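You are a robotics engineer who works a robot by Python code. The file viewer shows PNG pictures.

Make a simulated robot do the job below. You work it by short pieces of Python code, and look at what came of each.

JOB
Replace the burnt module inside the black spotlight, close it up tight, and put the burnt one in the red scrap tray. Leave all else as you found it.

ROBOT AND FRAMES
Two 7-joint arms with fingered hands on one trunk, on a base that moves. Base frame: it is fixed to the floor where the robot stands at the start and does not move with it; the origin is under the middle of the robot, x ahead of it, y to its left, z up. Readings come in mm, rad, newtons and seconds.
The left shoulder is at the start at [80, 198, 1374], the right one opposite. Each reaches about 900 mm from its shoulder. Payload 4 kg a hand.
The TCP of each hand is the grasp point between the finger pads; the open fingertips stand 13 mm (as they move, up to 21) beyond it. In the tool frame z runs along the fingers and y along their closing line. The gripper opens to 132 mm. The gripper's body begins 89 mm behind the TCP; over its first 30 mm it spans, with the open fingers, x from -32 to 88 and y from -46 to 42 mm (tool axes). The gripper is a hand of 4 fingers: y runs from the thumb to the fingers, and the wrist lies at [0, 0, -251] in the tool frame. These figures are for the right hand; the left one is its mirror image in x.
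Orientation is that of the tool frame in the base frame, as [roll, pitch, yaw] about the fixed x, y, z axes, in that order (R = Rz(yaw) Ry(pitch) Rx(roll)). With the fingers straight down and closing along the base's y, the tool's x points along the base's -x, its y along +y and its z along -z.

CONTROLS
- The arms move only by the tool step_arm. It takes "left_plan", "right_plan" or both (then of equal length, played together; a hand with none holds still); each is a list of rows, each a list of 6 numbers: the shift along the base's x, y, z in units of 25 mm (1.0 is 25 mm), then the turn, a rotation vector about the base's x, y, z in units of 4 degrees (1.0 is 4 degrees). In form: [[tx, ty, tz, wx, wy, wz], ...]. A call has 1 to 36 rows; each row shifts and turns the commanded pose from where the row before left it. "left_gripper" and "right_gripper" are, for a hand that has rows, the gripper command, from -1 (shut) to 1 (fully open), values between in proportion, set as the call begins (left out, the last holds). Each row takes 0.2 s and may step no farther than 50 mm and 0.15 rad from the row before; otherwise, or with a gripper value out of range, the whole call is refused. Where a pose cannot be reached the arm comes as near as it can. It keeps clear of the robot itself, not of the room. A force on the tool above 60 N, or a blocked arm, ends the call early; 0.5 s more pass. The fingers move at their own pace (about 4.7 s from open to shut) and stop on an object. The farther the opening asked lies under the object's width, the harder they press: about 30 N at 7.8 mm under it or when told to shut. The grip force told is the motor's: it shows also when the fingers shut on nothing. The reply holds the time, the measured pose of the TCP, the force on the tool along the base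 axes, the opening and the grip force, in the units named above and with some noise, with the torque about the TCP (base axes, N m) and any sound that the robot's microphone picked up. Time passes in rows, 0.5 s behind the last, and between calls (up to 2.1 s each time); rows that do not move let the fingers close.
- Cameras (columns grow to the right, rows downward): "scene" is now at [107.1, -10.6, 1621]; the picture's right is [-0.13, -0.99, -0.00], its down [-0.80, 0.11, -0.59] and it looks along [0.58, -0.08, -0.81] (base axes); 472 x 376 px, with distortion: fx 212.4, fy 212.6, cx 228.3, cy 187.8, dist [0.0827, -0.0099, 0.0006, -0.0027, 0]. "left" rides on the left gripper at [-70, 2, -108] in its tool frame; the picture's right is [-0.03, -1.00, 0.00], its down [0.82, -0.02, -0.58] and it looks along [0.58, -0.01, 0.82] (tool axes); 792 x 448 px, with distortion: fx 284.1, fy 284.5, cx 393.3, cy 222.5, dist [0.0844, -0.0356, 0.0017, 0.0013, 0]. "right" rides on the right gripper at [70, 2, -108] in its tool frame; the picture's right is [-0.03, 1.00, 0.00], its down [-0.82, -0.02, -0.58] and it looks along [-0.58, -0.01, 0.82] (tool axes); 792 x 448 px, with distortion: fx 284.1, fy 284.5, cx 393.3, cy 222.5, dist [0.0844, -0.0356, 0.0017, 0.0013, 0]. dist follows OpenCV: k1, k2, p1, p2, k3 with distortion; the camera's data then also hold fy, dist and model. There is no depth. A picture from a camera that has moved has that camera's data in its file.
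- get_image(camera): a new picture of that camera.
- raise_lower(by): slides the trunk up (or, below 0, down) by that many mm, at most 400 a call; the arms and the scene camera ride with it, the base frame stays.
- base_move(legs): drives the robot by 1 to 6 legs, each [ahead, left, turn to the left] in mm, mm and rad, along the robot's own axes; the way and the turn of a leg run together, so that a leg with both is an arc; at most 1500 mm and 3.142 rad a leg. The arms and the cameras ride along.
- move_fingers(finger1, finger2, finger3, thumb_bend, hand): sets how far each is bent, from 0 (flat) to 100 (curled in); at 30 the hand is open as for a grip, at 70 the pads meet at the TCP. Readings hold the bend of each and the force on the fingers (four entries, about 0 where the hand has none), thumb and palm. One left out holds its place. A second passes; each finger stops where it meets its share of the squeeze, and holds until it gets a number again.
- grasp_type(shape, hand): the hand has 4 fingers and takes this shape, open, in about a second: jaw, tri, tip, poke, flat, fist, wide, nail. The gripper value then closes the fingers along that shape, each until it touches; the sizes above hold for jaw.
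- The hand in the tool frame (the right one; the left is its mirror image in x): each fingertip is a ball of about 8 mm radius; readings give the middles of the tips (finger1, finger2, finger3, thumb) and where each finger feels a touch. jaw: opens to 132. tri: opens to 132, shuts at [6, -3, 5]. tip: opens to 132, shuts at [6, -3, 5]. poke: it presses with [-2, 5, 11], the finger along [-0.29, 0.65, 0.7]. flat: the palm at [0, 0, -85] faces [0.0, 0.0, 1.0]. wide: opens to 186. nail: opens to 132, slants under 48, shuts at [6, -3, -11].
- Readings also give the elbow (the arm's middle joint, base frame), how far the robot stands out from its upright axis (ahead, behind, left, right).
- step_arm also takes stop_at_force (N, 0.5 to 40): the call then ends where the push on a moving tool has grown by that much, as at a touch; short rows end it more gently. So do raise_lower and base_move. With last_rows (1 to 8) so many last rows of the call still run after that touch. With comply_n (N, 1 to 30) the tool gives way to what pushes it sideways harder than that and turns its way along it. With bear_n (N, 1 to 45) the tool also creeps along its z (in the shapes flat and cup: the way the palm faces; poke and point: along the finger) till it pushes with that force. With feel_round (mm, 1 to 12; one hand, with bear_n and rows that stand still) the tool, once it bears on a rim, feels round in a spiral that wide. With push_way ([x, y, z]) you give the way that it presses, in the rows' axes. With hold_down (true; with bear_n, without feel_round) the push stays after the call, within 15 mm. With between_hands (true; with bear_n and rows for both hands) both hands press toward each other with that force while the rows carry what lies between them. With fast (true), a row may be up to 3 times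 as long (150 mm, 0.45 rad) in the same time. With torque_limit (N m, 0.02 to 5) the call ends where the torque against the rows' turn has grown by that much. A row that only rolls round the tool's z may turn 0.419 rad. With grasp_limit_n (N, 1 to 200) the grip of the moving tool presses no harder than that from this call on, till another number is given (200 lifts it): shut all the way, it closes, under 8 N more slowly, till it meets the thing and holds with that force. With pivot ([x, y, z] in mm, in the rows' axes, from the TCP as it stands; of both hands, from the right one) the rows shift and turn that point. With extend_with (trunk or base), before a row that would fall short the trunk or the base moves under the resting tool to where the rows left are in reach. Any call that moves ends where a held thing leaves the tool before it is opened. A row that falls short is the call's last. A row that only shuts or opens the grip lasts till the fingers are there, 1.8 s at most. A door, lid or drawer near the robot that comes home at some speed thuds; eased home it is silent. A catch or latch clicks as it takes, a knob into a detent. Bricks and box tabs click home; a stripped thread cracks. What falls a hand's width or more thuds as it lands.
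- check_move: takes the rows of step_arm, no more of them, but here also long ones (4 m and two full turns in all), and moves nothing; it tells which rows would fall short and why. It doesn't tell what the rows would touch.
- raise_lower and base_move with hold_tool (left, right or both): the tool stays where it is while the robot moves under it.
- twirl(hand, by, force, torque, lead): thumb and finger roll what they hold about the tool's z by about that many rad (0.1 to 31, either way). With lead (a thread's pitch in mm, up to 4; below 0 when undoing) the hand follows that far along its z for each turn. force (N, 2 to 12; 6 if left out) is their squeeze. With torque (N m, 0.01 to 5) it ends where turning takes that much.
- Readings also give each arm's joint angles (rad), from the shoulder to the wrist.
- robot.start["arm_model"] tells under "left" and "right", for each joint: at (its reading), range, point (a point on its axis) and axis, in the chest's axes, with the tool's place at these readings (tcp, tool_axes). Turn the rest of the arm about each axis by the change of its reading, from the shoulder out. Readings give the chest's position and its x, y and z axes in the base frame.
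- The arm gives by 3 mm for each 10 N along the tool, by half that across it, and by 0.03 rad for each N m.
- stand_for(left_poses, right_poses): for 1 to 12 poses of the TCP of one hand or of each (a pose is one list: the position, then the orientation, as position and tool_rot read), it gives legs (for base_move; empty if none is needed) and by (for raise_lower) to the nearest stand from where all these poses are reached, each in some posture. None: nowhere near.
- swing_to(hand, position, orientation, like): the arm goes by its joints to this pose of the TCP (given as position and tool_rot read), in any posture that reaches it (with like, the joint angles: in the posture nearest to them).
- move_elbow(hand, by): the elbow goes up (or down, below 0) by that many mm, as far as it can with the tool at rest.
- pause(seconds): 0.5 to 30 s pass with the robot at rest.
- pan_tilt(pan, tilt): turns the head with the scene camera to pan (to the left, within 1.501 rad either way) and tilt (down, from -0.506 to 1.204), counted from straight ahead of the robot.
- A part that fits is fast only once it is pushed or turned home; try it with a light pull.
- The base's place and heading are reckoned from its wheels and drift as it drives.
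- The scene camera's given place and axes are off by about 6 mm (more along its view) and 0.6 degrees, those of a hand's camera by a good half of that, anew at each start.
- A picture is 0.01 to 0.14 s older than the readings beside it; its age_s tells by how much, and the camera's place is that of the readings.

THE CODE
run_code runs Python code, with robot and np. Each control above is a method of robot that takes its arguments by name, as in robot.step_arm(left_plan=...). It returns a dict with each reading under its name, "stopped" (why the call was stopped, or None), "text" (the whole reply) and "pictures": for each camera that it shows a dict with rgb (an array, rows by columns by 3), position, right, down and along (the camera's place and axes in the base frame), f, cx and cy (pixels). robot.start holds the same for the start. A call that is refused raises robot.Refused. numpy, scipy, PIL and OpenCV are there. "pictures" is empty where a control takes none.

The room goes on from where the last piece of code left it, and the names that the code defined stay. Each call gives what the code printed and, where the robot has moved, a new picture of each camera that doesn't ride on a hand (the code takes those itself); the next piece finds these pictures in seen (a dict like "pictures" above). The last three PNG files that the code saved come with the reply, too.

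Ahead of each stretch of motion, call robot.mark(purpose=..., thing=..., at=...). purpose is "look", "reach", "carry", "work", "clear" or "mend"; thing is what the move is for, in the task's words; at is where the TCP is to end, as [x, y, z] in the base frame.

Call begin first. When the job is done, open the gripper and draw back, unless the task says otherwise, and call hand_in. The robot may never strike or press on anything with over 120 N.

Request:
begin()

```text
The code runs in /workdir/runs/start0.
t: 0.0
left_position: [309.6, 69.7, 1031.5]
left_tool_rot: [-3.141, 0.0, -3.142]
left_ft_force: [0.6, -0.4, -0.5]
left_torque: [0.03, 0.03, -0.01]
left_opening: 132.2
left_finger_force: 0.1
left_shape: jaw
left_bend: [30.0, 30.0, 30.0, 30.0]
left_finger forces: [0.0, 0.0, 0.0, 0.0, 0.0, 0.1]
left_fingertips: [[-18.5, 73.5, 5.6], [18.4, 73.6, 5.4], [17.4, -74.1, 4.9], [-17.7, -73.7, 4.9]]
left_joint angles: [-0.511, -1.07, 1.66, 1.461, 1.881, 2.822, -2.318]
left_elbow: [59.6, 208.7, 1174.3]
right_position: [336.3, -193.9, 971.5]
right_tool_rot: [3.141, 0.0, 3.141]
right_ft_force: [-0.4, 0.5, 0.6]
right_torque: [0.01, 0.0, 0.01]
right_opening: 132.1
right_finger_force: 0.2
right_shape: jaw
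right_bend: [30.0, 30.0, 30.0, 30.0]
right_finger forces: [0.0, 0.0, 0.0, 0.0, 0.0, 0.1]
right_fingertips: [[18.3, 73.8, 4.4], [-18.0, 74.2, 5.4], [-18.0, -73.3, 4.7], [18.1, -73.6, 5.0]]
right_joint angles: [-0.017, -0.881, 1.255, 1.642, 1.984, 2.709, 0.431]
right_elbow: [45.8, -195.8, 1124.7]
trunk travel left (down, up): [-783.0, 57.0]
robot x, y, heading: [-1.1, 2.7, -0.003]
stands out: [405.0, 275.0, 347.0, 276.0]
chest position: [0.4, -0.1, 1373.5]
chest axes: [[1.0, 0.0, -0.0006], [0.0, 1.0, 0.0001], [0.0006, -0.0001, 1.0]]
head pan, tilt: [-0.134, 0.939]
at 0 s; pictures: scene
```

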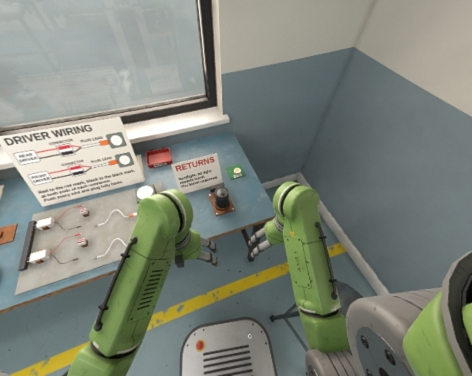

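```python
from PIL import Image
import cv2, os
print(robot.start.keys())
def save(p,name,crop=None,s=1):
    im=Image.fromarray(p['rgb'])
    if crop: im=im.crop(crop)
    if s!=1: im=im.resize((int(im.width*s),int(im.height*s)),Image.BICUBIC)
    im.save(name)
P={}
for c in ['scene','left','right']:
    r=robot.get_image(camera=c)
    P[c]=r['pictures'][c]
    print({k:v for k,v in P[c].items() if k!='rgb'})
save(P['scene'],'s.png',(0,100,300,310),5)
save(P['left'],'l.png',None,2)
save(P['right'],'r.png',None,2)
print(robot.start['arm_model'])
```

```text
dict_keys(['stopped', 'text', 't', 'left_position', 'left_tool_rot', 'left_ft_force', 'left_torque', 'left_opening', 'left_finger_force', 'left_shape', 'left_bend', 'left_finger forces', 'left_fingertips', 'left_joint angles', 'left_elbow', 'right_position', 'right_tool_rot', 'right_ft_force', 'right_torque', 'right_opening', 'right_finger_force', 'right_shape', 'right_bend', 'right_finger forces', 'right_fingertips', 'right_joint angles', 'right_elbow', 'trunk travel left (down, up)', 'robot x, y, heading', 'stands out', 'chest position', 'chest axes', 'head pan, tilt', 'pictures', 'arm_model'])
{'position': array([ 107.1,  -10.6, 1621. ]), 'right': array([-1.342e-01, -9.910e-01, -1.000e-04]), 'down': array([-0.8001,  0.1084, -0.5899]), 'along': array([ 0.5846, -0.0791, -0.8074]), 'f': 212.4, 'cx': 228.3, 'cy': 187.8, 'fy': 212.6, 'dist': array([ 0.0827, -0.0099,  0.0006, -0.0027,  0.    ]), 'model': 'radial', 'age_s': 0.057}
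{'position': array([ 380.5,   70.6, 1139.6]), 'right': array([ 0.0245, -0.9997,  0.001 ]), 'down': array([-0.8155, -0.0194,  0.5783]), 'along': array([-0.5782, -0.015 , -0.8158]), 'f': 284.1, 'cx': 393.3, 'cy': 222.5, 'fy': 284.5, 'dist': array([ 0.0844, -0.0356,  0.0017,  0.0013,  0.    ]), 'model': 'radial', 'age_s': 0.031}
{'position': array([ 265.1, -192. , 1080.1]), 'right': array([2.470e-02, 9.997e-01, 7.000e-04]), 'down': array([ 0.8165, -0.0205,  0.5769]), 'along': array([ 0.5769, -0.0136, -0.8167]), 'f': 284.1, 'cx': 393.3, 'cy': 222.5, 'fy': 284.5, 'dist': array([ 0.0844, -0.0356,  0.0017,  0.0013,  0.    ]), 'model': 'radial', 'age_s': 0.03}
{'left': {'at': [-0.51208, -1.06936, 1.65998, 1.46032, 1.88181, 2.82255, -2.3185], 'range': [[-1.8675, 1.8675], [-1.15192, 2.16421], [-0.45379, 1.65806], [0.03491, 2.56563], [-2.86234, 2.86234], [-2.86234, 2.86234], [-3.00197, 3.00197]], 'point': [[79.1, 197.7, 100.2], [79.2, 197.7, 0.2], [-49.2, 269.9, -80.7], [58.5, 209.3, -200.0], [148.5, 158.8, -186.8], [308.9, 68.6, -90.8], [308.9, 68.6, -160.8]], 'axis': [[-0.0006, 0.0001, 1.0], [-0.49, -0.8717, -0.0002], [-0.49, -0.8717, -0.0002], [-0.49, -0.8717, -0.0002], [-0.7729, 0.4345, -0.4625], [-0.5892, 0.6351, 0.4996], [-0.0008, 0.0002, 1.0]], 'slides': [False, False, False, False, False, False, False], 'tcp': [309.1, 68.6, -342.2], 'tool_axes': [[-1.0, 0.0, -0.0008], [0.0, 1.0, -0.0002], [0.0008, -0.0002, -1.0]]}, 'right': {'at': [-0.01728, -0.88122, 1.25489, 1.64235, 1.98479, 2.70893, 0.43127], 'range': [[-1.8675, 1.8675], [-1.15192, 2.16421], [-0.45379, 1.65806], [0.03491, 2.56563], [-2.86234, 2.86234], [-2.86234, 2.86234], [-3.00197, 3.00197]], 'point': [[79.1, -197.3, 100.3], [79.2, -197.3, 0.2], [-50.3, -199.6, -106.7], [44.6, -198.0, -249.9], [148.2, -196.2, -240.3],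 [335.4, -192.9, -150.8], [335.4, -192.9, -220.8]], 'axis': [[0.0006, -0.0001, -1.0], [0.0173, -0.9998, 0.0001], [0.0173, -0.9998, 0.0001], [0.0173, -0.9998, 0.0001], [0.9021, 0.0157, 0.4312], [0.787, 0.362, -0.4997], [0.0007, -0.0001, -1.0]], 'slides': [False, False, False, False, False, False, False], 'tcp': [335.5, -193.0, -402.1], 'tool_axes': [[-1.0, 0.0, -0.0007], [0.0, 1.0, -0.0001], [0.0007, -0.0001, -1.0]]}}
at 0 s; pictures: s.png, l.png, r.png
```

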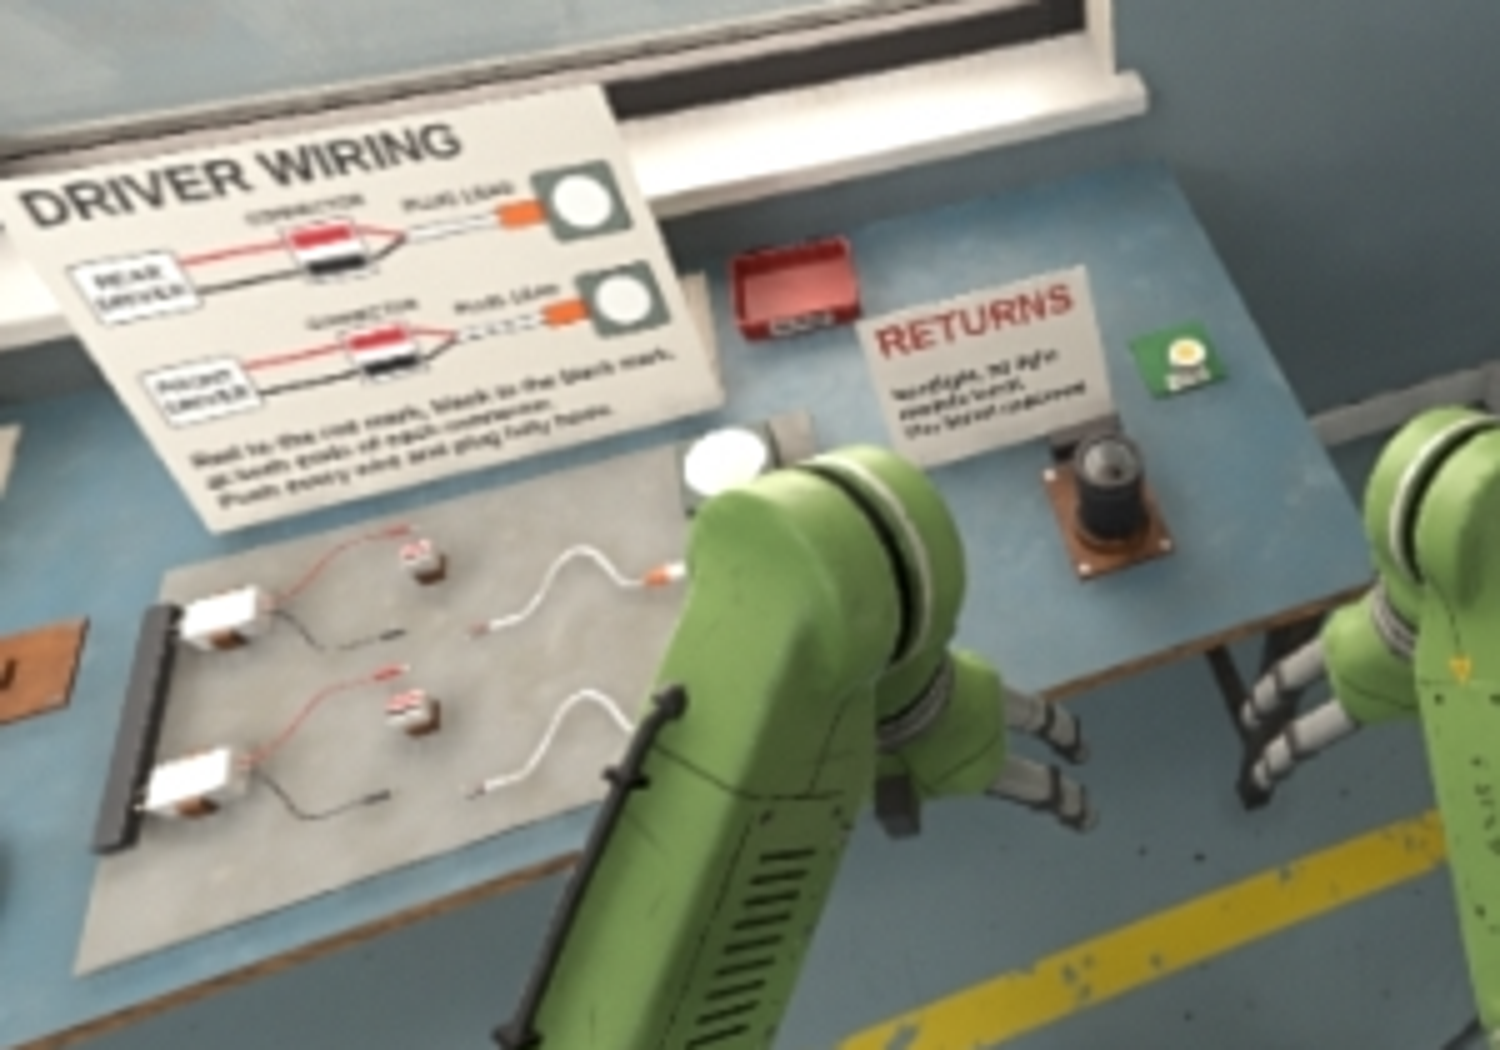

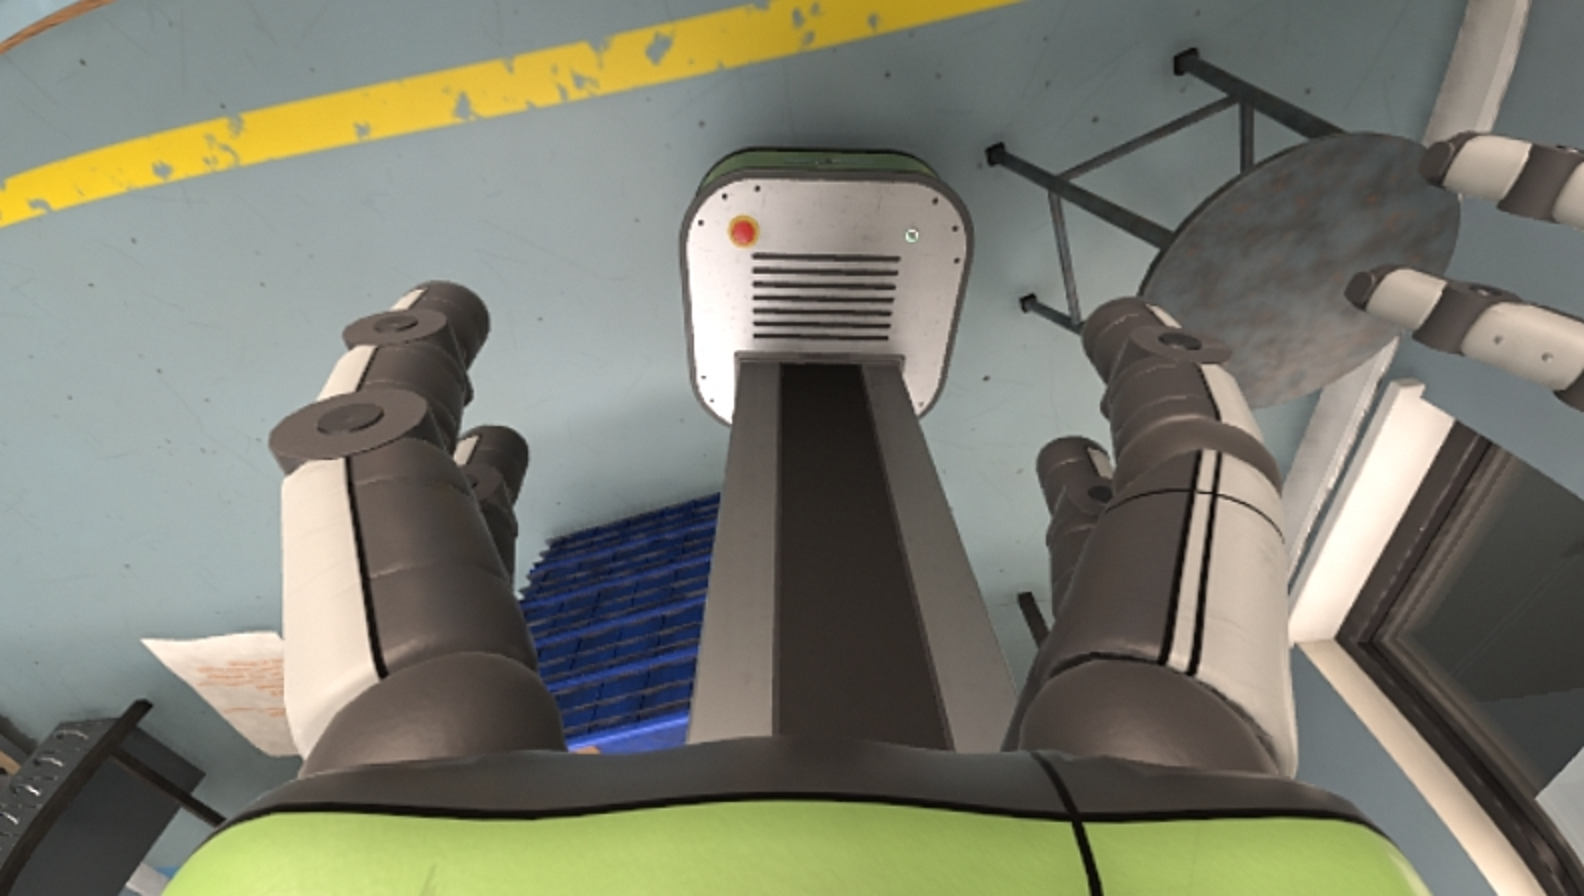

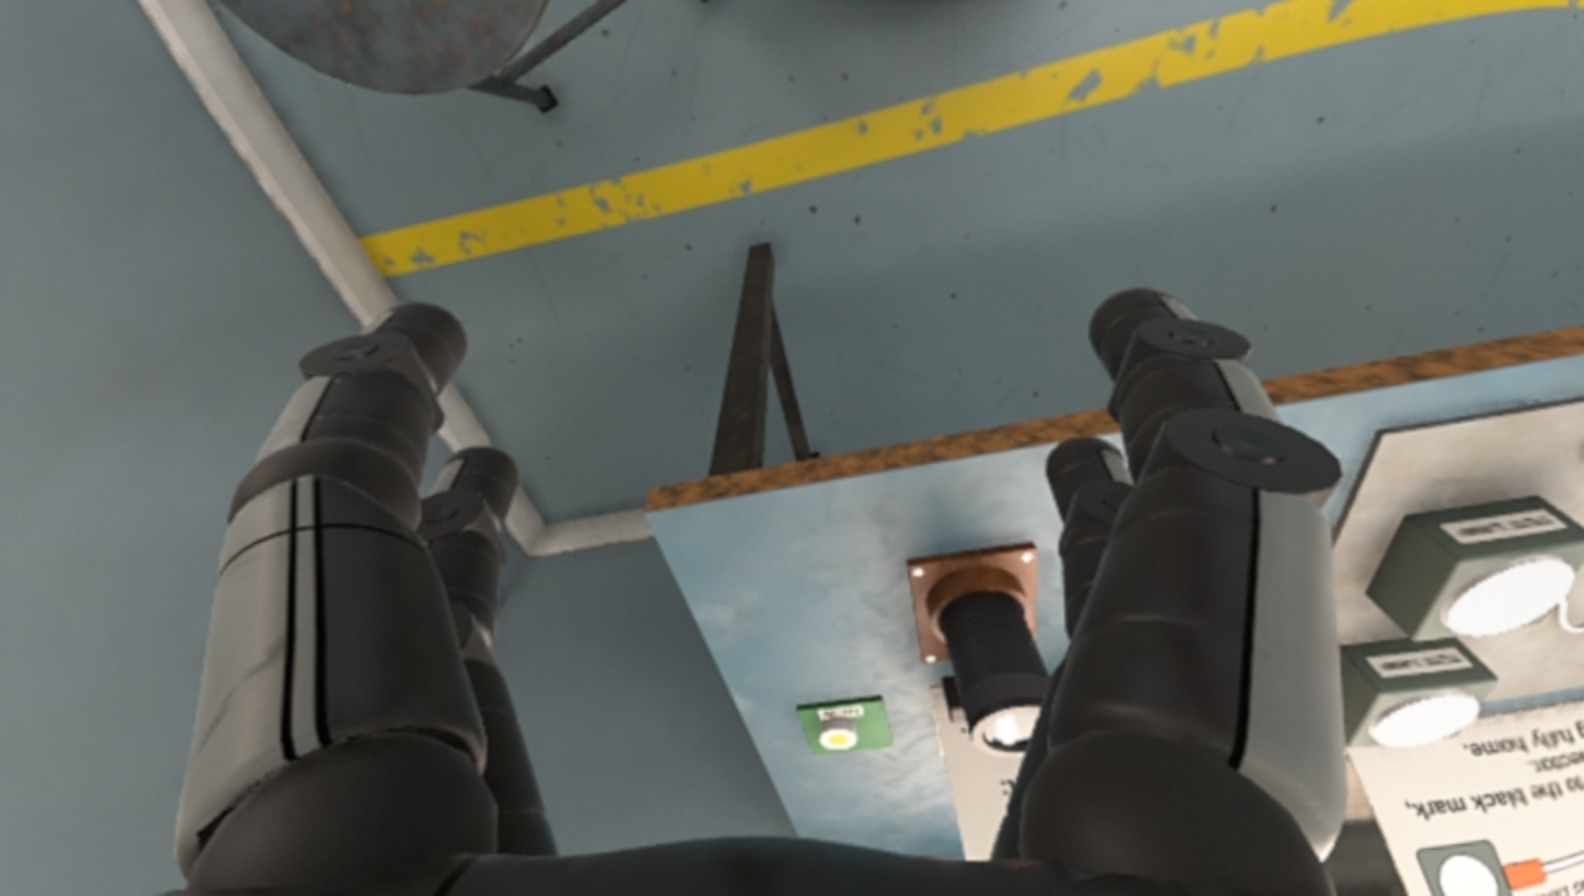

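```python
from scipy.spatial.transform import Rotation as Rot
np.set_printoptions(precision=3,suppress=True)
def K(p): return np.array([[p['f'],0,p['cx']],[0,p['fy'],p['cy']],[0,0,1.]])
def Rc(p): return np.stack([p['right'],p['down'],p['along']],1)
def ray(p,u,v):
    n=cv2.undistortPointsIter(np.array([[[u,v]]],float),K(p),np.array(p['dist'],float),None,None,(cv2.TERM_CRITERIA_COUNT|cv2.TERM_CRITERIA_EPS,50,1e-9))[0,0] if hasattr(cv2,'undistortPointsIter') else cv2.undistortPoints(np.array([[[u,v]]],float),K(p),np.array(p['dist'],float))[0,0]
    d=Rc(p)@np.array([n[0],n[1],1]); return np.array(p['position'],float),d/np.linalg.norm(d)
def onz(p,u,v,z):
    o,d=ray(p,u,v); return o+d*(z-o[2])/d[2]
def proj(p,X):
    X=np.atleast_2d(np.array(X,float)); c=(X-p['position'])@Rc(p)
    return cv2.projectPoints(c,np.zeros(3),np.zeros(3),K(p),np.array(p['dist'],float))[0][:,0]
def tri(obs):
    A=np.zeros((3,3));b=np.zeros(3);L=[]
    for p,u,v in obs:
        o,d=ray(p,u,v);M=np.eye(3)-np.outer(d,d);A+=M;b+=M@o;L.append((o,M))
    X=np.linalg.solve(A,b);return X,[round(float(np.linalg.norm(M@(X-o))),1) for o,M in L]
def avg(cam,n=6):
    ps=[robot.get_image(camera=cam)['pictures'][cam] for i in range(n)]
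    p=dict(ps[-1]); p['rgb']=np.mean([q['rgb'].astype(float) for q in ps],0).round().astype(np.uint8)
    for k in ['position','right','down','along']: p[k]=np.mean([q[k] for q in ps],0)
    return p
from PIL import ImageDraw
def zoom(p,name,crop,s,pts=None,gamma=1.0,step=10):
    a=p['rgb'].astype(float)/255
    im=Image.fromarray((a**gamma*255).astype(np.uint8)).crop(crop)
    im=im.resize((im.width*s,im.height*s),Image.BICUBIC)
    d=ImageDraw.Draw(im)
    for u in range((crop[0]+step-1)//step*step,crop[2],step):
        x=(u-crop[0]+.5)*s; d.line([x,0,x,8],fill=(255,255,0)); d.text((x+2,8),str(u),fill=(255,255,0))
    for v in range((crop[1]+step-1)//step*step,crop[3],step):
        y=(v-crop[1]+.5)*s; d.line([0,y,8,y],fill=(255,255,0)); d.text((10,y-5),str(v),fill=(255,255,0))
    if pts is not None:
        for u,v in pts:
            x=(u-crop[0]+.5)*s;y=(v-crop[1]+.5)*s; d.ellipse([x-1.2,y-1.2,x+1.2,y+1.2],fill=(0,255,0))
    im.save(name)
S0=avg('scene');R0=avg('right')
zoom(S0,'s.png',(140,135,280,230),11,gamma=0.8)
zoom(R0,'r.png',(380,250,560,420),7,gamma=0.7)
```

```text
at 0 s; pictures: s.png, r.png
```

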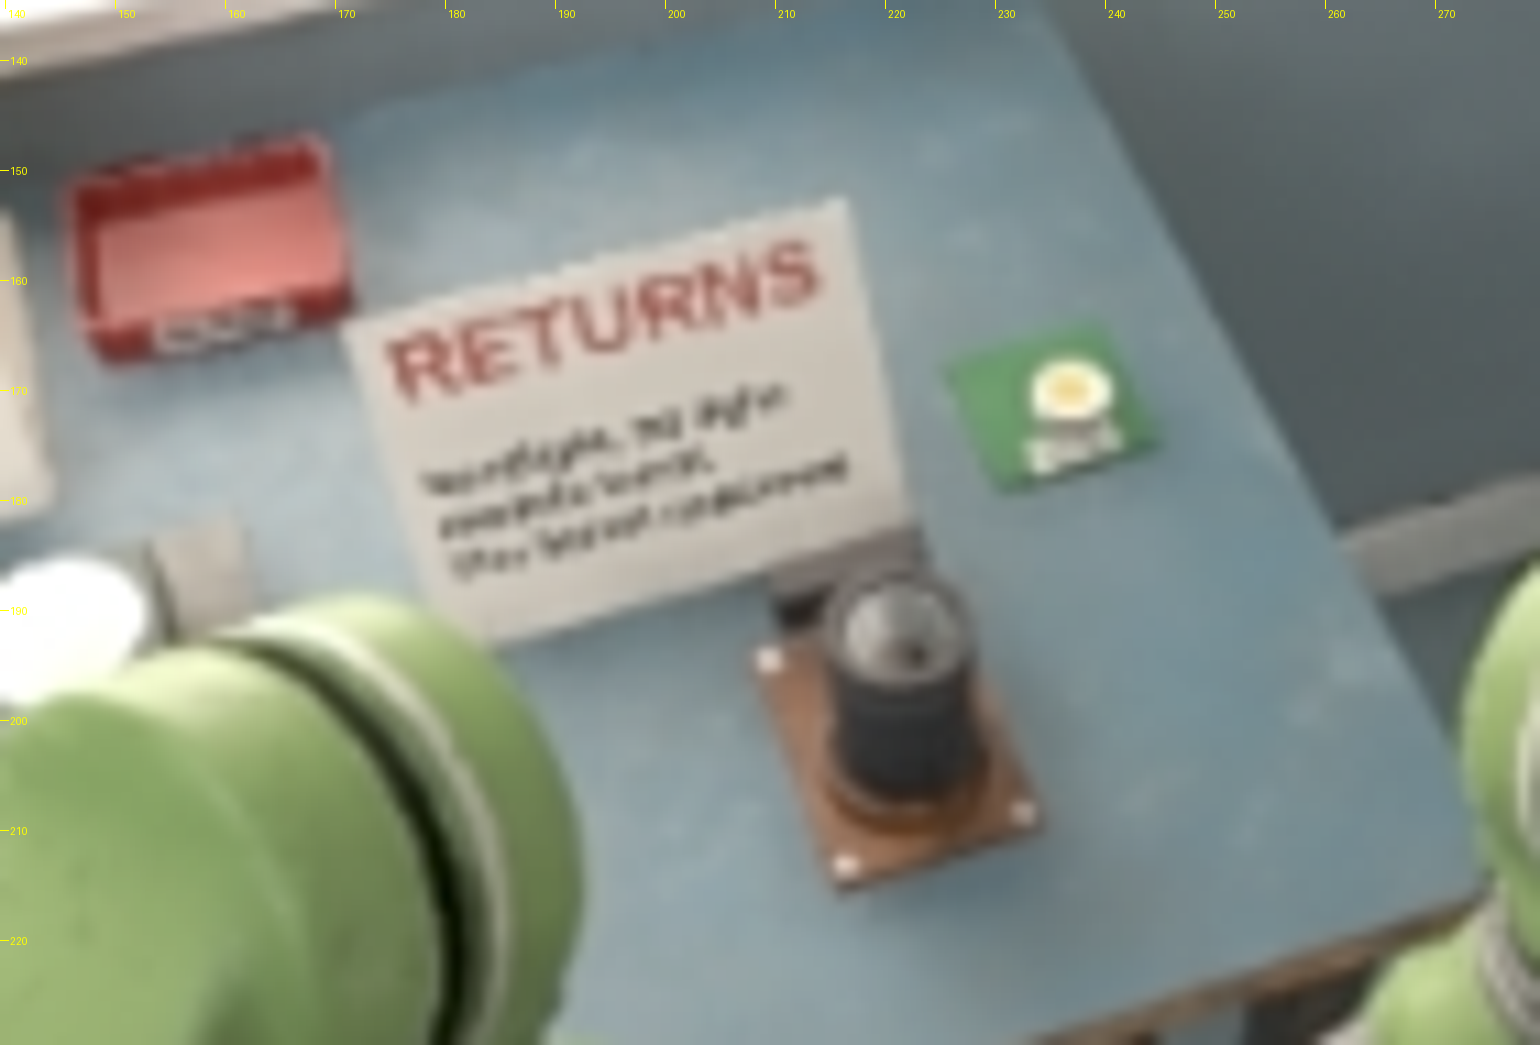

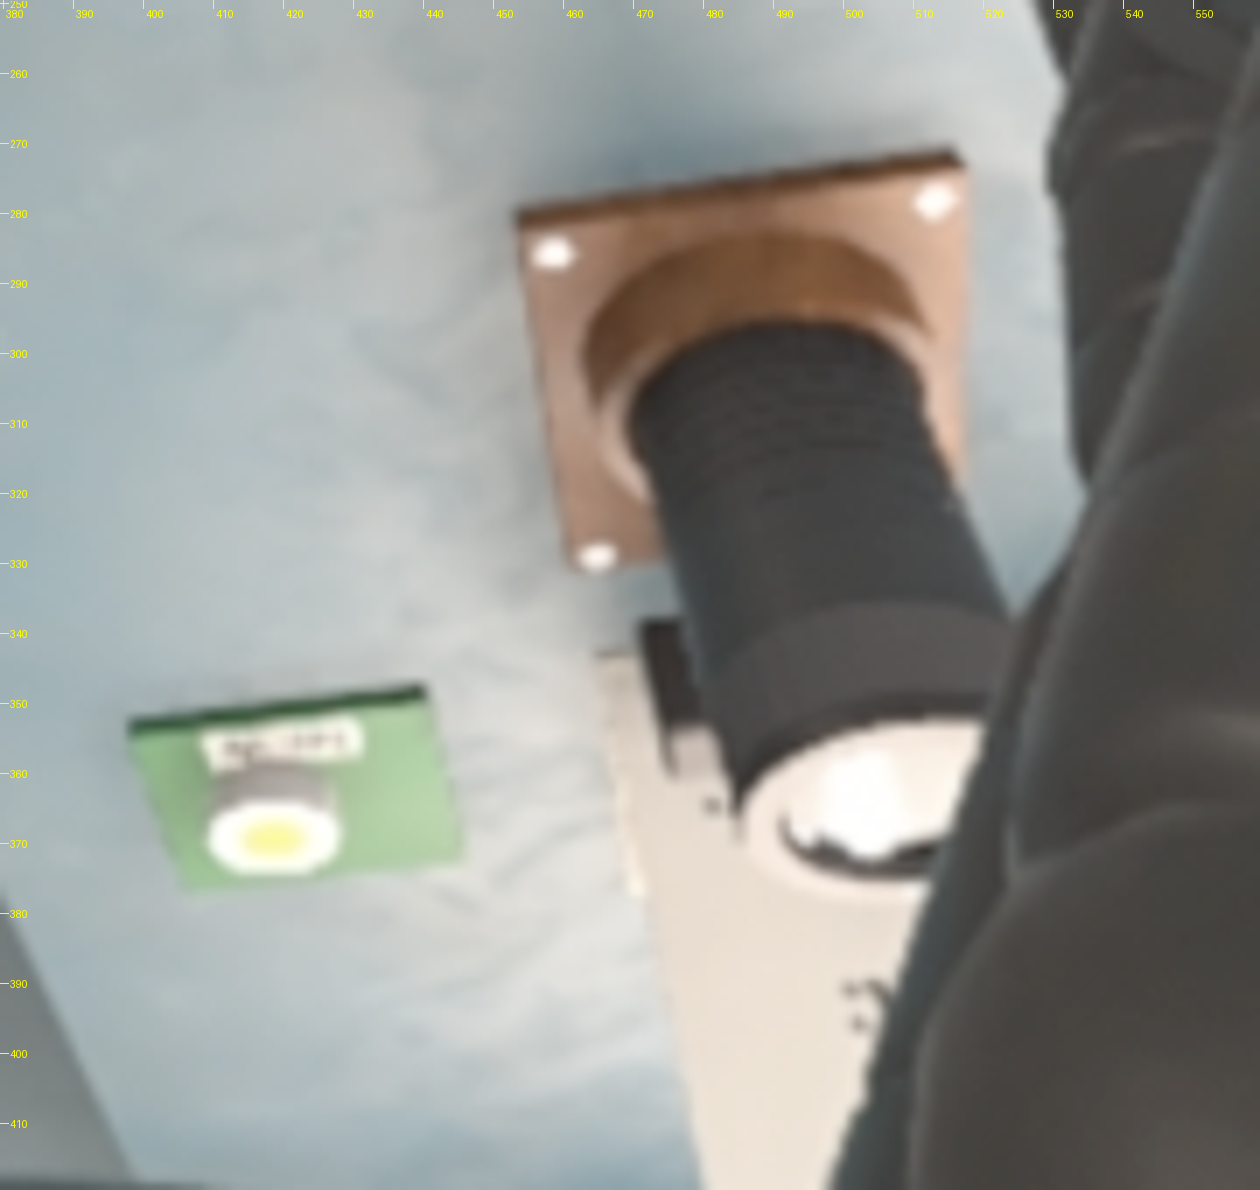

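```python
def zs(x,y): return (140+x/11-.5,135+y/11-.5)
def zr(x,y): return (380+x/7-.5,250+y/7-.5)
for n,a,b in [('screwFR',(1023,812),(553,253)),('screwFL',(846,865),(935,202)),('spare',(1071,390),(273,838)),('matFR',(1162,443),(130,735)),('matFL',(1003,492),(428,698)),('matBL',(945,366),(465,858)),('matBR',(1098,320),(187,892)),('bezeltop',(899,631),(915,793))]:
    print(n,tri([(S0,*zs(*a)),(R0,*zr(*b))]))
print('corner',tri([(S0,275,215),(R0,323,255)]))
```

```text
screwFR (array([603.522, -98.118, 772.644]), [1.2, 1.2])
screwFL (array([585.656, -21.174, 776.166]), [0.2, 0.2])
spare (array([ 823.223, -154.611,  782.812]), [2.4, 2.4])
matFR (array([ 795.858, -193.945,  769.497]), [2.0, 2.0])
matFL (array([ 774.192, -114.291,  772.723]), [1.4, 1.4])
matBL (array([856.047, -97.949, 771.437]), [1.8, 1.8])
matBR (array([ 877.909, -177.626,  769.196]), [2.7, 2.7])
bezeltop (array([628.423, -51.37 , 878.362]), [1.0, 1.0])
corner (array([ 554.744, -298.015,  750.496]), [8.4, 8.4])
at 0 s; pictures: none, as the robot has not moved
```

```python
ZT=765
for n,a,z in [('trayFLb',(103,368),ZT),('trayFRb',(357,318),ZT),('trayFLt',(82,330),795),('trayFRt',(350,280),795),('trayBLt',(62,182),795),('trayBRt',(322,135),795),('signBL',(445,660),ZT),('signBR',(925,545),ZT),('edge1',(1010,1035),ZT),('edge2',(1490,885),ZT)]:
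    print(n,onz(S0,*zs(*a),z))
print('signBR',onz(R0,*zr(597,655),ZT))
for z in [840,860,880,900]:
    print(z,onz(S0,*zs(848,197),z),onz(S0,*zs(340,325),z))
print('edge',onz(S0,20,303,ZT),onz(R0,323,255,ZT),onz(R0,790,175,ZT))
print('back corner',onz(S0,233,132,ZT))
print('stool',onz(P['left'],650,130,600),onz(P['left'],497,76,0),onz(P['left'],593,30,0),onz(P['left'],514,150,0))
print('base front',onz(P['left'],410,75,100))
print('lamp',onz(R0,755,298,820),onz(R0,712,360,820))
dn=[np.pi,0,np.pi]
print(robot.stand_for(right_poses=[[630,-52,870]+dn,[823,-155,780]+dn,[880,200,820]+dn,[630,-52,960]+dn]))
print(robot.stand_for(left_poses=[[630,-52,870]+dn,[630,-52,960]+dn],right_poses=[[630,-52,870]+dn,[823,-155,780]+dn,[880,200,820]+dn,[630,-52,960]+dn]))
```

```text
trayFLb [911.75  303.361 765.   ]
trayFRb [929.316 185.003 765.   ]
trayFLt [908.829 303.681 795.   ]
trayFRt [925.754 181.812 795.   ]
trayBLt [1009.631  321.008  795.   ]
trayBRt [1028.166  197.175  795.   ]
signBL [718.546 143.299 765.   ]
signBR [753.36  -74.021 765.   ]
edge1 [506.795 -78.046 765.   ]
edge2 [ 547.009 -284.395  765.   ]
signBR [768.593 -69.535 765.   ]
840 [905.036 -57.599 840.   ] [853.968 175.22  840.   ]
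860 [884.602 -56.395 860.   ] [834.842 170.462 860.   ]
880 [864.168 -55.192 880.   ] [815.716 165.703 880.   ]
900 [843.735 -53.988 900.   ] [796.59  160.945 900.   ]
edge [344.55  665.299 765.   ] [ 543.315 -301.859  765.   ] [429.981 269.107 765.   ]
back corner [1142.874 -180.145  765.   ]
stool [ 216.385 -401.425  600.   ] [ 215.93  -300.742    0.   ] [ 348.8  -574.01    0.  ] [ -50.925 -436.055    0.   ]
base front [229.611  12.095 100.   ]
lamp [579.328 269.641 820.   ] [724.522 297.508 820.   ]
{'stopped': None, 'text': 'legs: [[375.0, 225.0, 0.0], [0.0, 0.0, 0.262]]\nby: 0.0', 'legs': [[375.0, 225.0, 0.0], [0.0, 0.0, 0.262]], 'by': 0.0, 'pictures': {}}
{'stopped': None, 'text': 'legs: [[375.0, 0.0, 0.0], [0.0, 0.0, 0.262]]\nby: 0.0', 'legs': [[375.0, 0.0, 0.0], [0.0, 0.0, 0.262]], 'by': 0.0, 'pictures': {}}
at 0 s; pictures: scene
```

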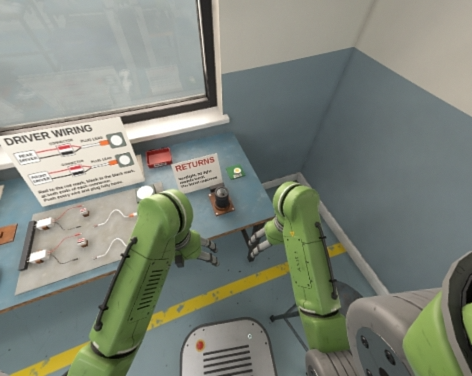

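```python
from scipy.optimize import least_squares
AM=robot.start['arm_model']
def fk(h,q):
    m=AM[h];R=np.eye(3);t=np.zeros(3);pts=[]
    for i in range(7):
        a=np.array(m['axis'][i]);a=a/np.linalg.norm(a);p=np.array(m['point'][i])
        pts.append(R@p+t)
        Ri=Rot.from_rotvec(a*(q[i]-m['at'][i])).as_matrix()
        t=R@(p-Ri@p)+t;R=R@Ri
    return R@np.array(m['tcp'])+t,R@np.array(m['tool_axes']).T,np.array(pts)
def ik(h,p,R,q0=None):
    m=AM[h];lo,hi=np.array(m['range']).T.copy();lo[6]=-9;hi[6]=9
    q0=np.clip(m['at'] if q0 is None else q0,lo+1e-3,hi-1e-3)
    def f(q):
        a,b,_=fk(h,q);return np.r_[a-p,300*Rot.from_matrix(b@R.T).as_rotvec(),0.5*(q-q0)]
    s=least_squares(f,q0,bounds=(lo,hi));return s.x,np.linalg.norm(s.fun[:6])
def Rz(a): return Rot.from_euler('z',a).as_matrix()
RD=Rot.from_euler('xyz',dn).as_matrix()
def ikw(h,p,R,base,zc=1373.5,q0=None):
    B=Rz(base[2]);return ik(h,B.T@(np.array(p,float)-[base[0],base[1],zc]),B.T@R,q0)
def tilt(az,a): return Rot.from_rotvec(np.array([np.sin(az),-np.cos(az),0])*a).as_matrix()
for base,zc in [((320,20,.21),1373),((350,60,.21),1373),((340,100,.1),1373),((350,120,.0),1373),((330,40,.35),1373),((350,100,.1),1320)]:
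    print(base,zc)
    for h,n,p,R in [('left','bez',[630,-52,870],RD),('left','bezup',[630,-52,930],RD),('right','mod',[630,-52,865],RD),('right','modup',[630,-52,930],RD),('right','spare',[823,-155,782],RD),('right','tray',[960,240,790],tilt(.6,.5)@Rz(.6)@RD),('left','tray',[960,250,790],tilt(0,.3)@RD),('left','spare',[823,-155,782],RD)]:
        q,e=ikw(h,p,R,base,zc);print('  ',h,n,q.round(2),round(e,1))
print('wiring sign BR',onz(S0,144.5,181,ZT),[onz(S0,121,117,z) for z in (950,1000,1050)],'BL',onz(S0,43,207,ZT))
print('sill',[onz(S0,229,120,z) for z in (800,850,900)])
```

```text
(320, 20, 0.21) 1373
   left bez [-1.01 -0.28  0.95  1.08  2.38  2.18 -1.53] 0.0
   left bezup [-1.01 -0.3   1.05  1.15  2.19  2.45 -1.72] 0.0
   right mod [-0.29 -0.81  0.8   1.79  2.35  2.22  1.28] 0.0
   right modup [-0.29 -0.84  0.91  1.9   2.08  2.59  1.01] 0.0
   right spare [ 0.21 -0.17  0.63  1.09  2.54  1.89  0.97] 0.0
   right tray [-0.46  0.88 -0.21  0.52  2.86  0.81  1.47] 4.1
   left tray [-0.17  0.63  0.18  0.48  2.84  1.17 -1.93] 0.0
   left spare [-0.9   1.04 -0.21  0.33  2.78  1.28 -1.24] 38.1
(350, 60, 0.21) 1373
   left bez [-1.13 -0.23  0.91  1.06  2.38  2.18 -1.41] 0.0
   left bezup [-1.13 -0.24  1.01  1.13  2.19  2.45 -1.6 ] 0.0
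   right mod [-0.17 -0.96  0.78  1.91  2.4   2.14  1.21] 0.0
   right modup [-0.17 -0.98  0.86  2.05  2.16  2.5   0.97] 0.0
   right spare [ 0.32 -0.28  0.68  1.17  2.53  1.9   0.85] 0.0
   right tray [-0.42  0.39  0.26  0.72  2.85  1.02  1.34] 0.0
   left tray [-0.25  0.39  0.39  0.6   2.77  1.27 -1.88] 0.0
   left spare [-0.98  1.05 -0.21  0.33  2.79  1.28 -1.16] 41.2
(340, 100, 0.1) 1373
   left bez [-1.1  -0.13  0.86  1.    2.39  2.16 -1.33] 0.0
   left bezup [-1.1  -0.14  0.96  1.07  2.21  2.43 -1.51] 0.0
   right mod [-0.09 -0.91  0.82  1.83  2.39  2.17  1.  ] 0.0
   right modup [-0.09 -0.95  0.94  1.95  2.15  2.51  0.77] 0.0
   right spare [ 0.27 -0.15  0.63  1.07  2.54  1.88  0.8 ] 0.0
   right tray [-0.46  0.63 -0.21  0.98  2.86  1.06  1.25] 4.7
   left tray [-0.21  0.32  0.44  0.64  2.74  1.3  -1.81] 0.0
   left spare [-0.93  1.05 -0.21  0.33  2.79  1.26 -1.1 ] 52.6
(350, 120, 0.0) 1373
   left bez [-1.07 -0.14  0.86  1.02  2.38  2.17 -1.25] 0.0
   left bezup [-1.07 -0.15  0.96  1.1   2.2   2.44 -1.44] 0.0
   right mod [-0.13 -0.89  0.83  1.8   2.38  2.18  0.94] 0.0
   right modup [-0.13 -0.94  0.96  1.91  2.15  2.51  0.71] 0.0
   right spare [ 0.19 -0.1   0.61  1.03  2.54  1.87  0.78] 0.0
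   right tray [-0.54  0.64 -0.21  0.97  2.86  1.06  1.23] 8.2
   left tray [-0.15  0.15  0.57  0.73  2.71  1.35 -1.79] 0.0
   left spare [-0.88  1.05 -0.21  0.33  2.79  1.27 -1.05] 45.4
(330, 40, 0.35) 1373
   left bez [-1.16 -0.14  0.88  0.99  2.39  2.15 -1.51] 0.0
   left bezup [-1.15 -0.16  0.99  1.06  2.22  2.42 -1.69] 0.0
   right mod [-0.05 -0.97  0.77  1.92  2.41  2.13  1.23] 0.0
   right modup [-0.05 -0.99  0.85  2.06  2.16  2.49  0.99] 0.0
   right spare [ 0.45 -0.3   0.68  1.18  2.53  1.9   0.85] 0.0
   right tray [-0.29  0.38  0.27  0.72  2.84  1.02  1.35] 0.0
   left tray [-0.36  0.96 -0.2   0.42  2.86  1.03 -1.84] 1.1
   left spare [-1.05  1.06 -0.21  0.33  2.8   1.25 -1.22] 59.4
(350, 100, 0.1) 1320
   left bez [-1.12 -0.16  0.96  1.09  2.23  2.41 -1.47] 0.0
   left bezup [-1.12 -0.15  1.07  1.11  1.96  2.73 -1.73] 0.0
   right mod [-0.1  -0.97  0.89  1.97  2.21  2.42  0.84] 0.0
   right modup [-0.1  -1.1   1.16  1.97  1.95  2.75  0.58] 0.0
   right spare [ 0.28 -0.25  0.76  1.19  2.42  2.11  0.68] 0.0
   right tray [-0.46  0.29  0.41  0.85  2.82  1.23  1.19] 0.0
   left tray [-0.21  0.16  0.65  0.76  2.66  1.52 -1.89] 0.0
   left spare [-0.94  1.13 -0.21  0.33  2.74  1.41 -1.13] 27.8
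wiring sign BR [825.626 317.719 765.   ] [array([1096.878,  393.429,  950.   ]), array([1023.124,  363.322, 1000.   ]), array([ 949.37 ,  333.216, 1050.   ])] BL [733.093 734.698 765.   ]
sill [array([1214.686, -165.246,  800.   ]), array([1147.233, -155.828,  850.   ]), array([1079.779, -146.41 ,  900.   ])]
at 0 s; pictures: none, as the robot has not moved
```

```python
def show(r,hs=('left','right')):
    print('t',r['t'],'stopped',r['stopped'],'base',r['robot x, y, heading'],'chest',r['chest position'])
    for h in hs:
        print(h,*[f"{k}={r[h+'_'+k]}" for k in ['position','tool_rot','ft_force','torque','opening','finger_force','finger forces','joint angles']])
    known=set(robot.start.keys())
    for l in r['text'].split('\n'):
        if l.split(':')[0] not in known: print('  >',l)
robot.mark(purpose='reach',thing='black spotlight',at=[630,218,1031])
r=robot.base_move(legs=[[215,9,0.175]]);show(r)
S1=avg('scene');R1=avg('right')
save(R1,'r.png',None,2)
c=proj(R1,[630,-52,840])[0].astype(int);print(c)
zoom(R1,'z.png',(c[0]-70,c[1]-80,c[0]+70,c[1]+70),8,gamma=0.6)
```

```text
t 2.3 stopped None base [213.7, 26.7, 0.175] chest [213.4, 26.8, 1373.5]
left position=[505.8, 149.9, 1030.7] tool_rot=[-3.141, -0.004, -2.961] ft_force=[-0.2, -0.6, -0.5] torque=[0.0, 0.02, 0.02] opening=132.2 finger_force=0.1 finger forces=[0.0, 0.0, 0.0, 0.1, 0.0, 0.0] joint angles=[-0.511, -1.068, 1.663, 1.457, 1.881, 2.824, -2.32]
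right position=[578.3, -103.0, 971.7] tool_rot=[-3.141, -0.004, -2.963] ft_force=[-0.4, 0.9, 0.4] torque=[-0.01, 0.01, 0.02] opening=132.1 finger_force=0.0 finger forces=[0.1, 0.0, 0.0, 0.1, 0.0, 0.1] joint angles=[-0.017, -0.881, 1.257, 1.641, 1.983, 2.71, 0.429]
[438 188]
at 2 s; pictures: scene, r.png, z.png
```

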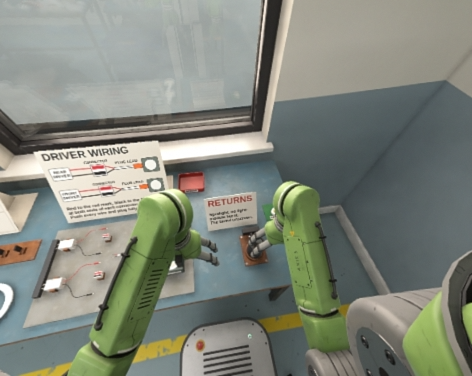

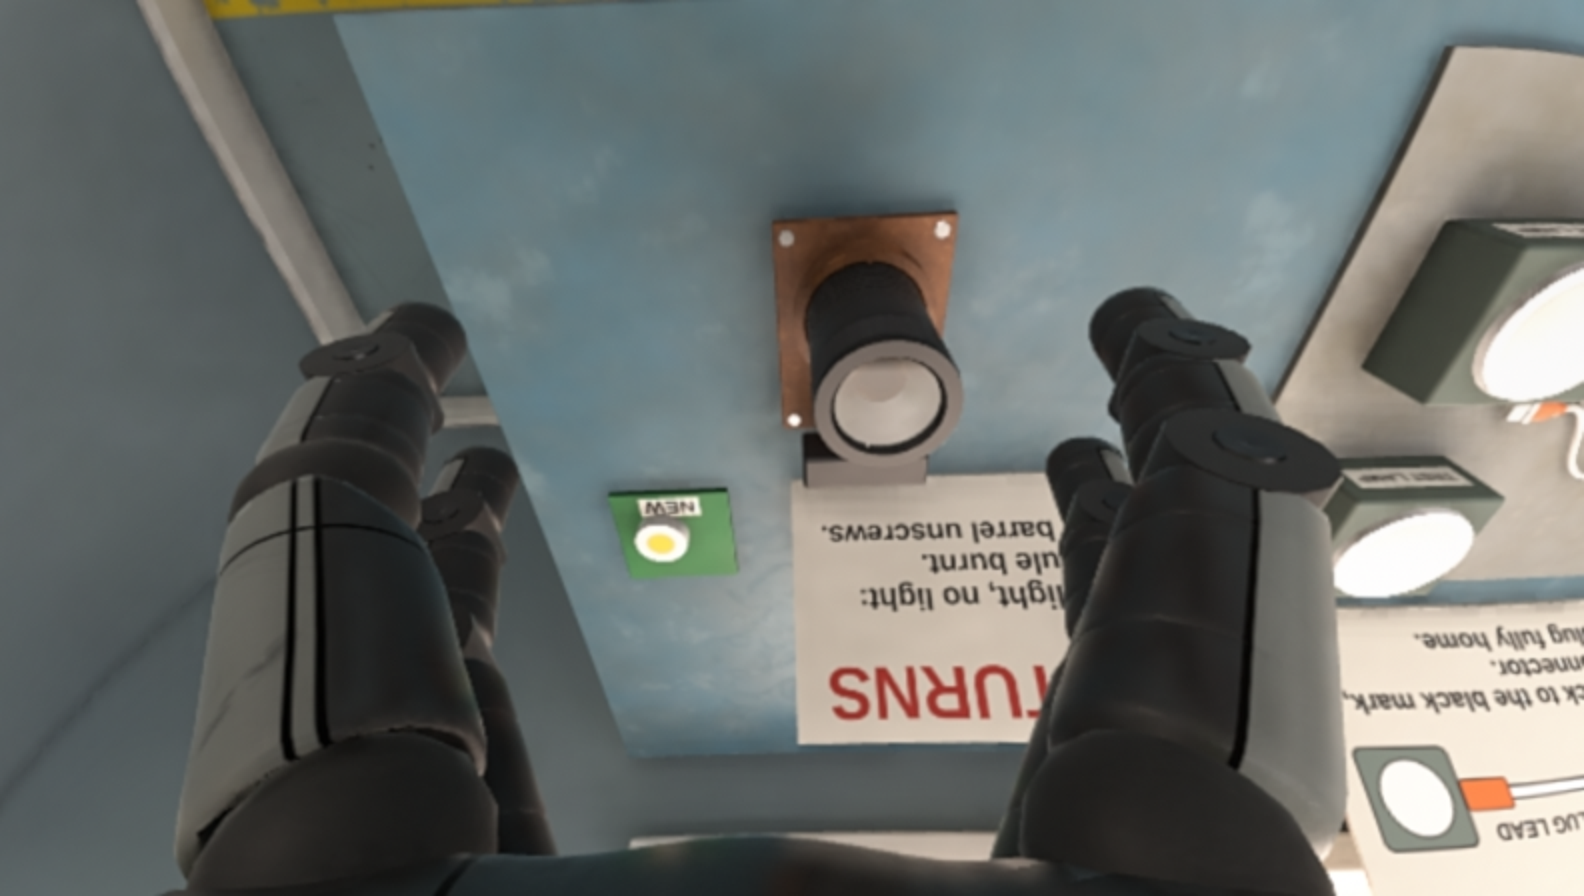

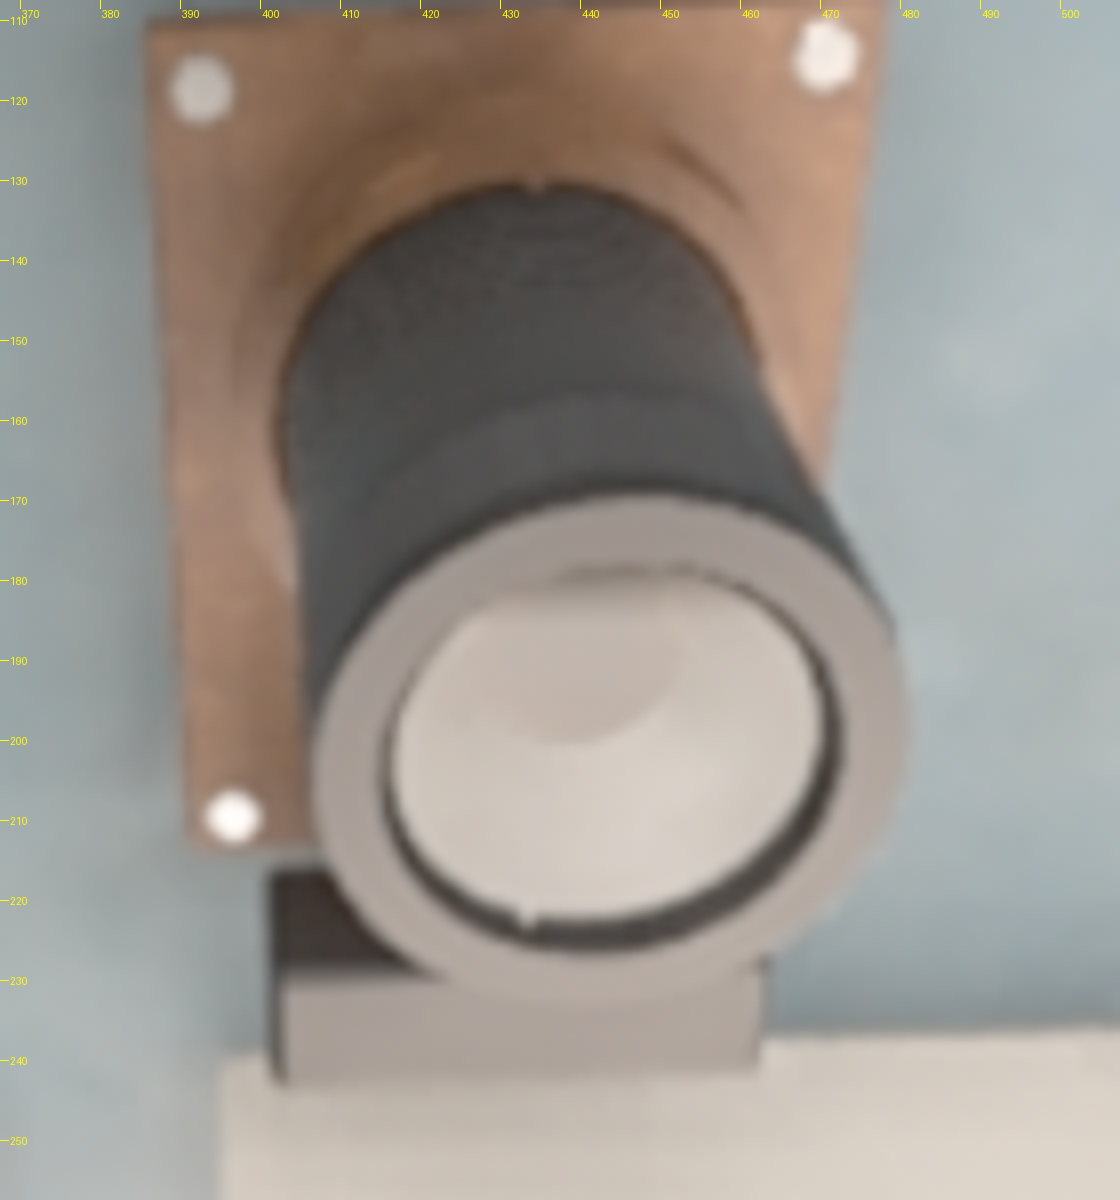

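```python
def z1(x,y): return (368+x/8-.5,108+y/8-.5)
for n,a,b in [('screwFR',z1(202,90),(553,253)),('screwFL',z1(826,57),(935,202)),('screwBR',z1(233,816),(597,556)),('spare',(330,271.5),(273,838)),('top',z1(612,748),(915,793)),('blockTFR',z1(282,985),(672,732)),('blockBR',z1(268,872),(640,622)),('signBR',z1(218,1057),(597,657))]:
    print(n,tri([(R1,*a),(R0,*zr(*b))]))
print('signTR',tri([(R1,399,371),(S0,*zs(848,197))]))
def circ(c,rad,n=48):
    a=np.linspace(0,2*np.pi,n,endpoint=False);return np.array(c,float)+np.stack([rad*np.cos(a),rad*np.sin(a),0*a],1)
def fitc(p,uv,z):
    X=np.array([onz(p,u,v,z)[:2] for u,v in uv]);A=np.c_[2*X,np.ones(len(X))];s=np.linalg.lstsq(A,(X**2).sum(1),rcond=None)[0]
    rad=np.sqrt(s[2]+s[0]**2+s[1]**2);return s[:2].round(1),round(rad,1),round(np.std(np.linalg.norm(X-s[:2],axis=1)),2)
rim=[z1(*a) for a in [(311,770),(650,493),(912,720),(580,1004),(400,592),(850,565),(830,915),(375,940)]]
for z in (870,875,880): print(z,fitc(R1,rim,z))
zoom(S1,'s.png',(140,140,290,270),9,gamma=0.8)
a=dict(R0);a['rgb']=np.clip(R0['rgb'].astype(float)*4,0,255).astype(np.uint8)
zoom(a,'r.png',(450,270,540,380),10)
```

```text
screwFR (array([ 586.817, -103.317,  788.707]), [0.4, 0.4])
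screwFL (array([571.494, -28.6  , 789.752]), [0.3, 0.3])
screwBR (array([691.649, -82.369, 787.953]), [0.5, 0.5])
spare (array([ 801.365, -157.899,  795.428]), [0.3, 0.3])
top (array([616.853, -56.863, 885.482]), [0.0, 0.0])
blockTFR (array([689.768, -76.091, 832.12 ]), [0.2, 0.2])
blockBR (array([688.031, -77.597, 807.371]), [0.1, 0.1])
signBR (array([742.919, -75.968, 781.629]), [0.1, 0.1])
signTR (array([845.489, -54.652, 898.85 ]), [0.7, 0.7])
870 (array([628.3, -51.9]), np.float64(32.2), np.float64(0.47))
875 (array([625.5, -53.4]), np.float64(31.4), np.float64(0.46))
880 (array([622.6, -54.9]), np.float64(30.7), np.float64(0.45))
at 2 s; pictures: s.png, r.png
```

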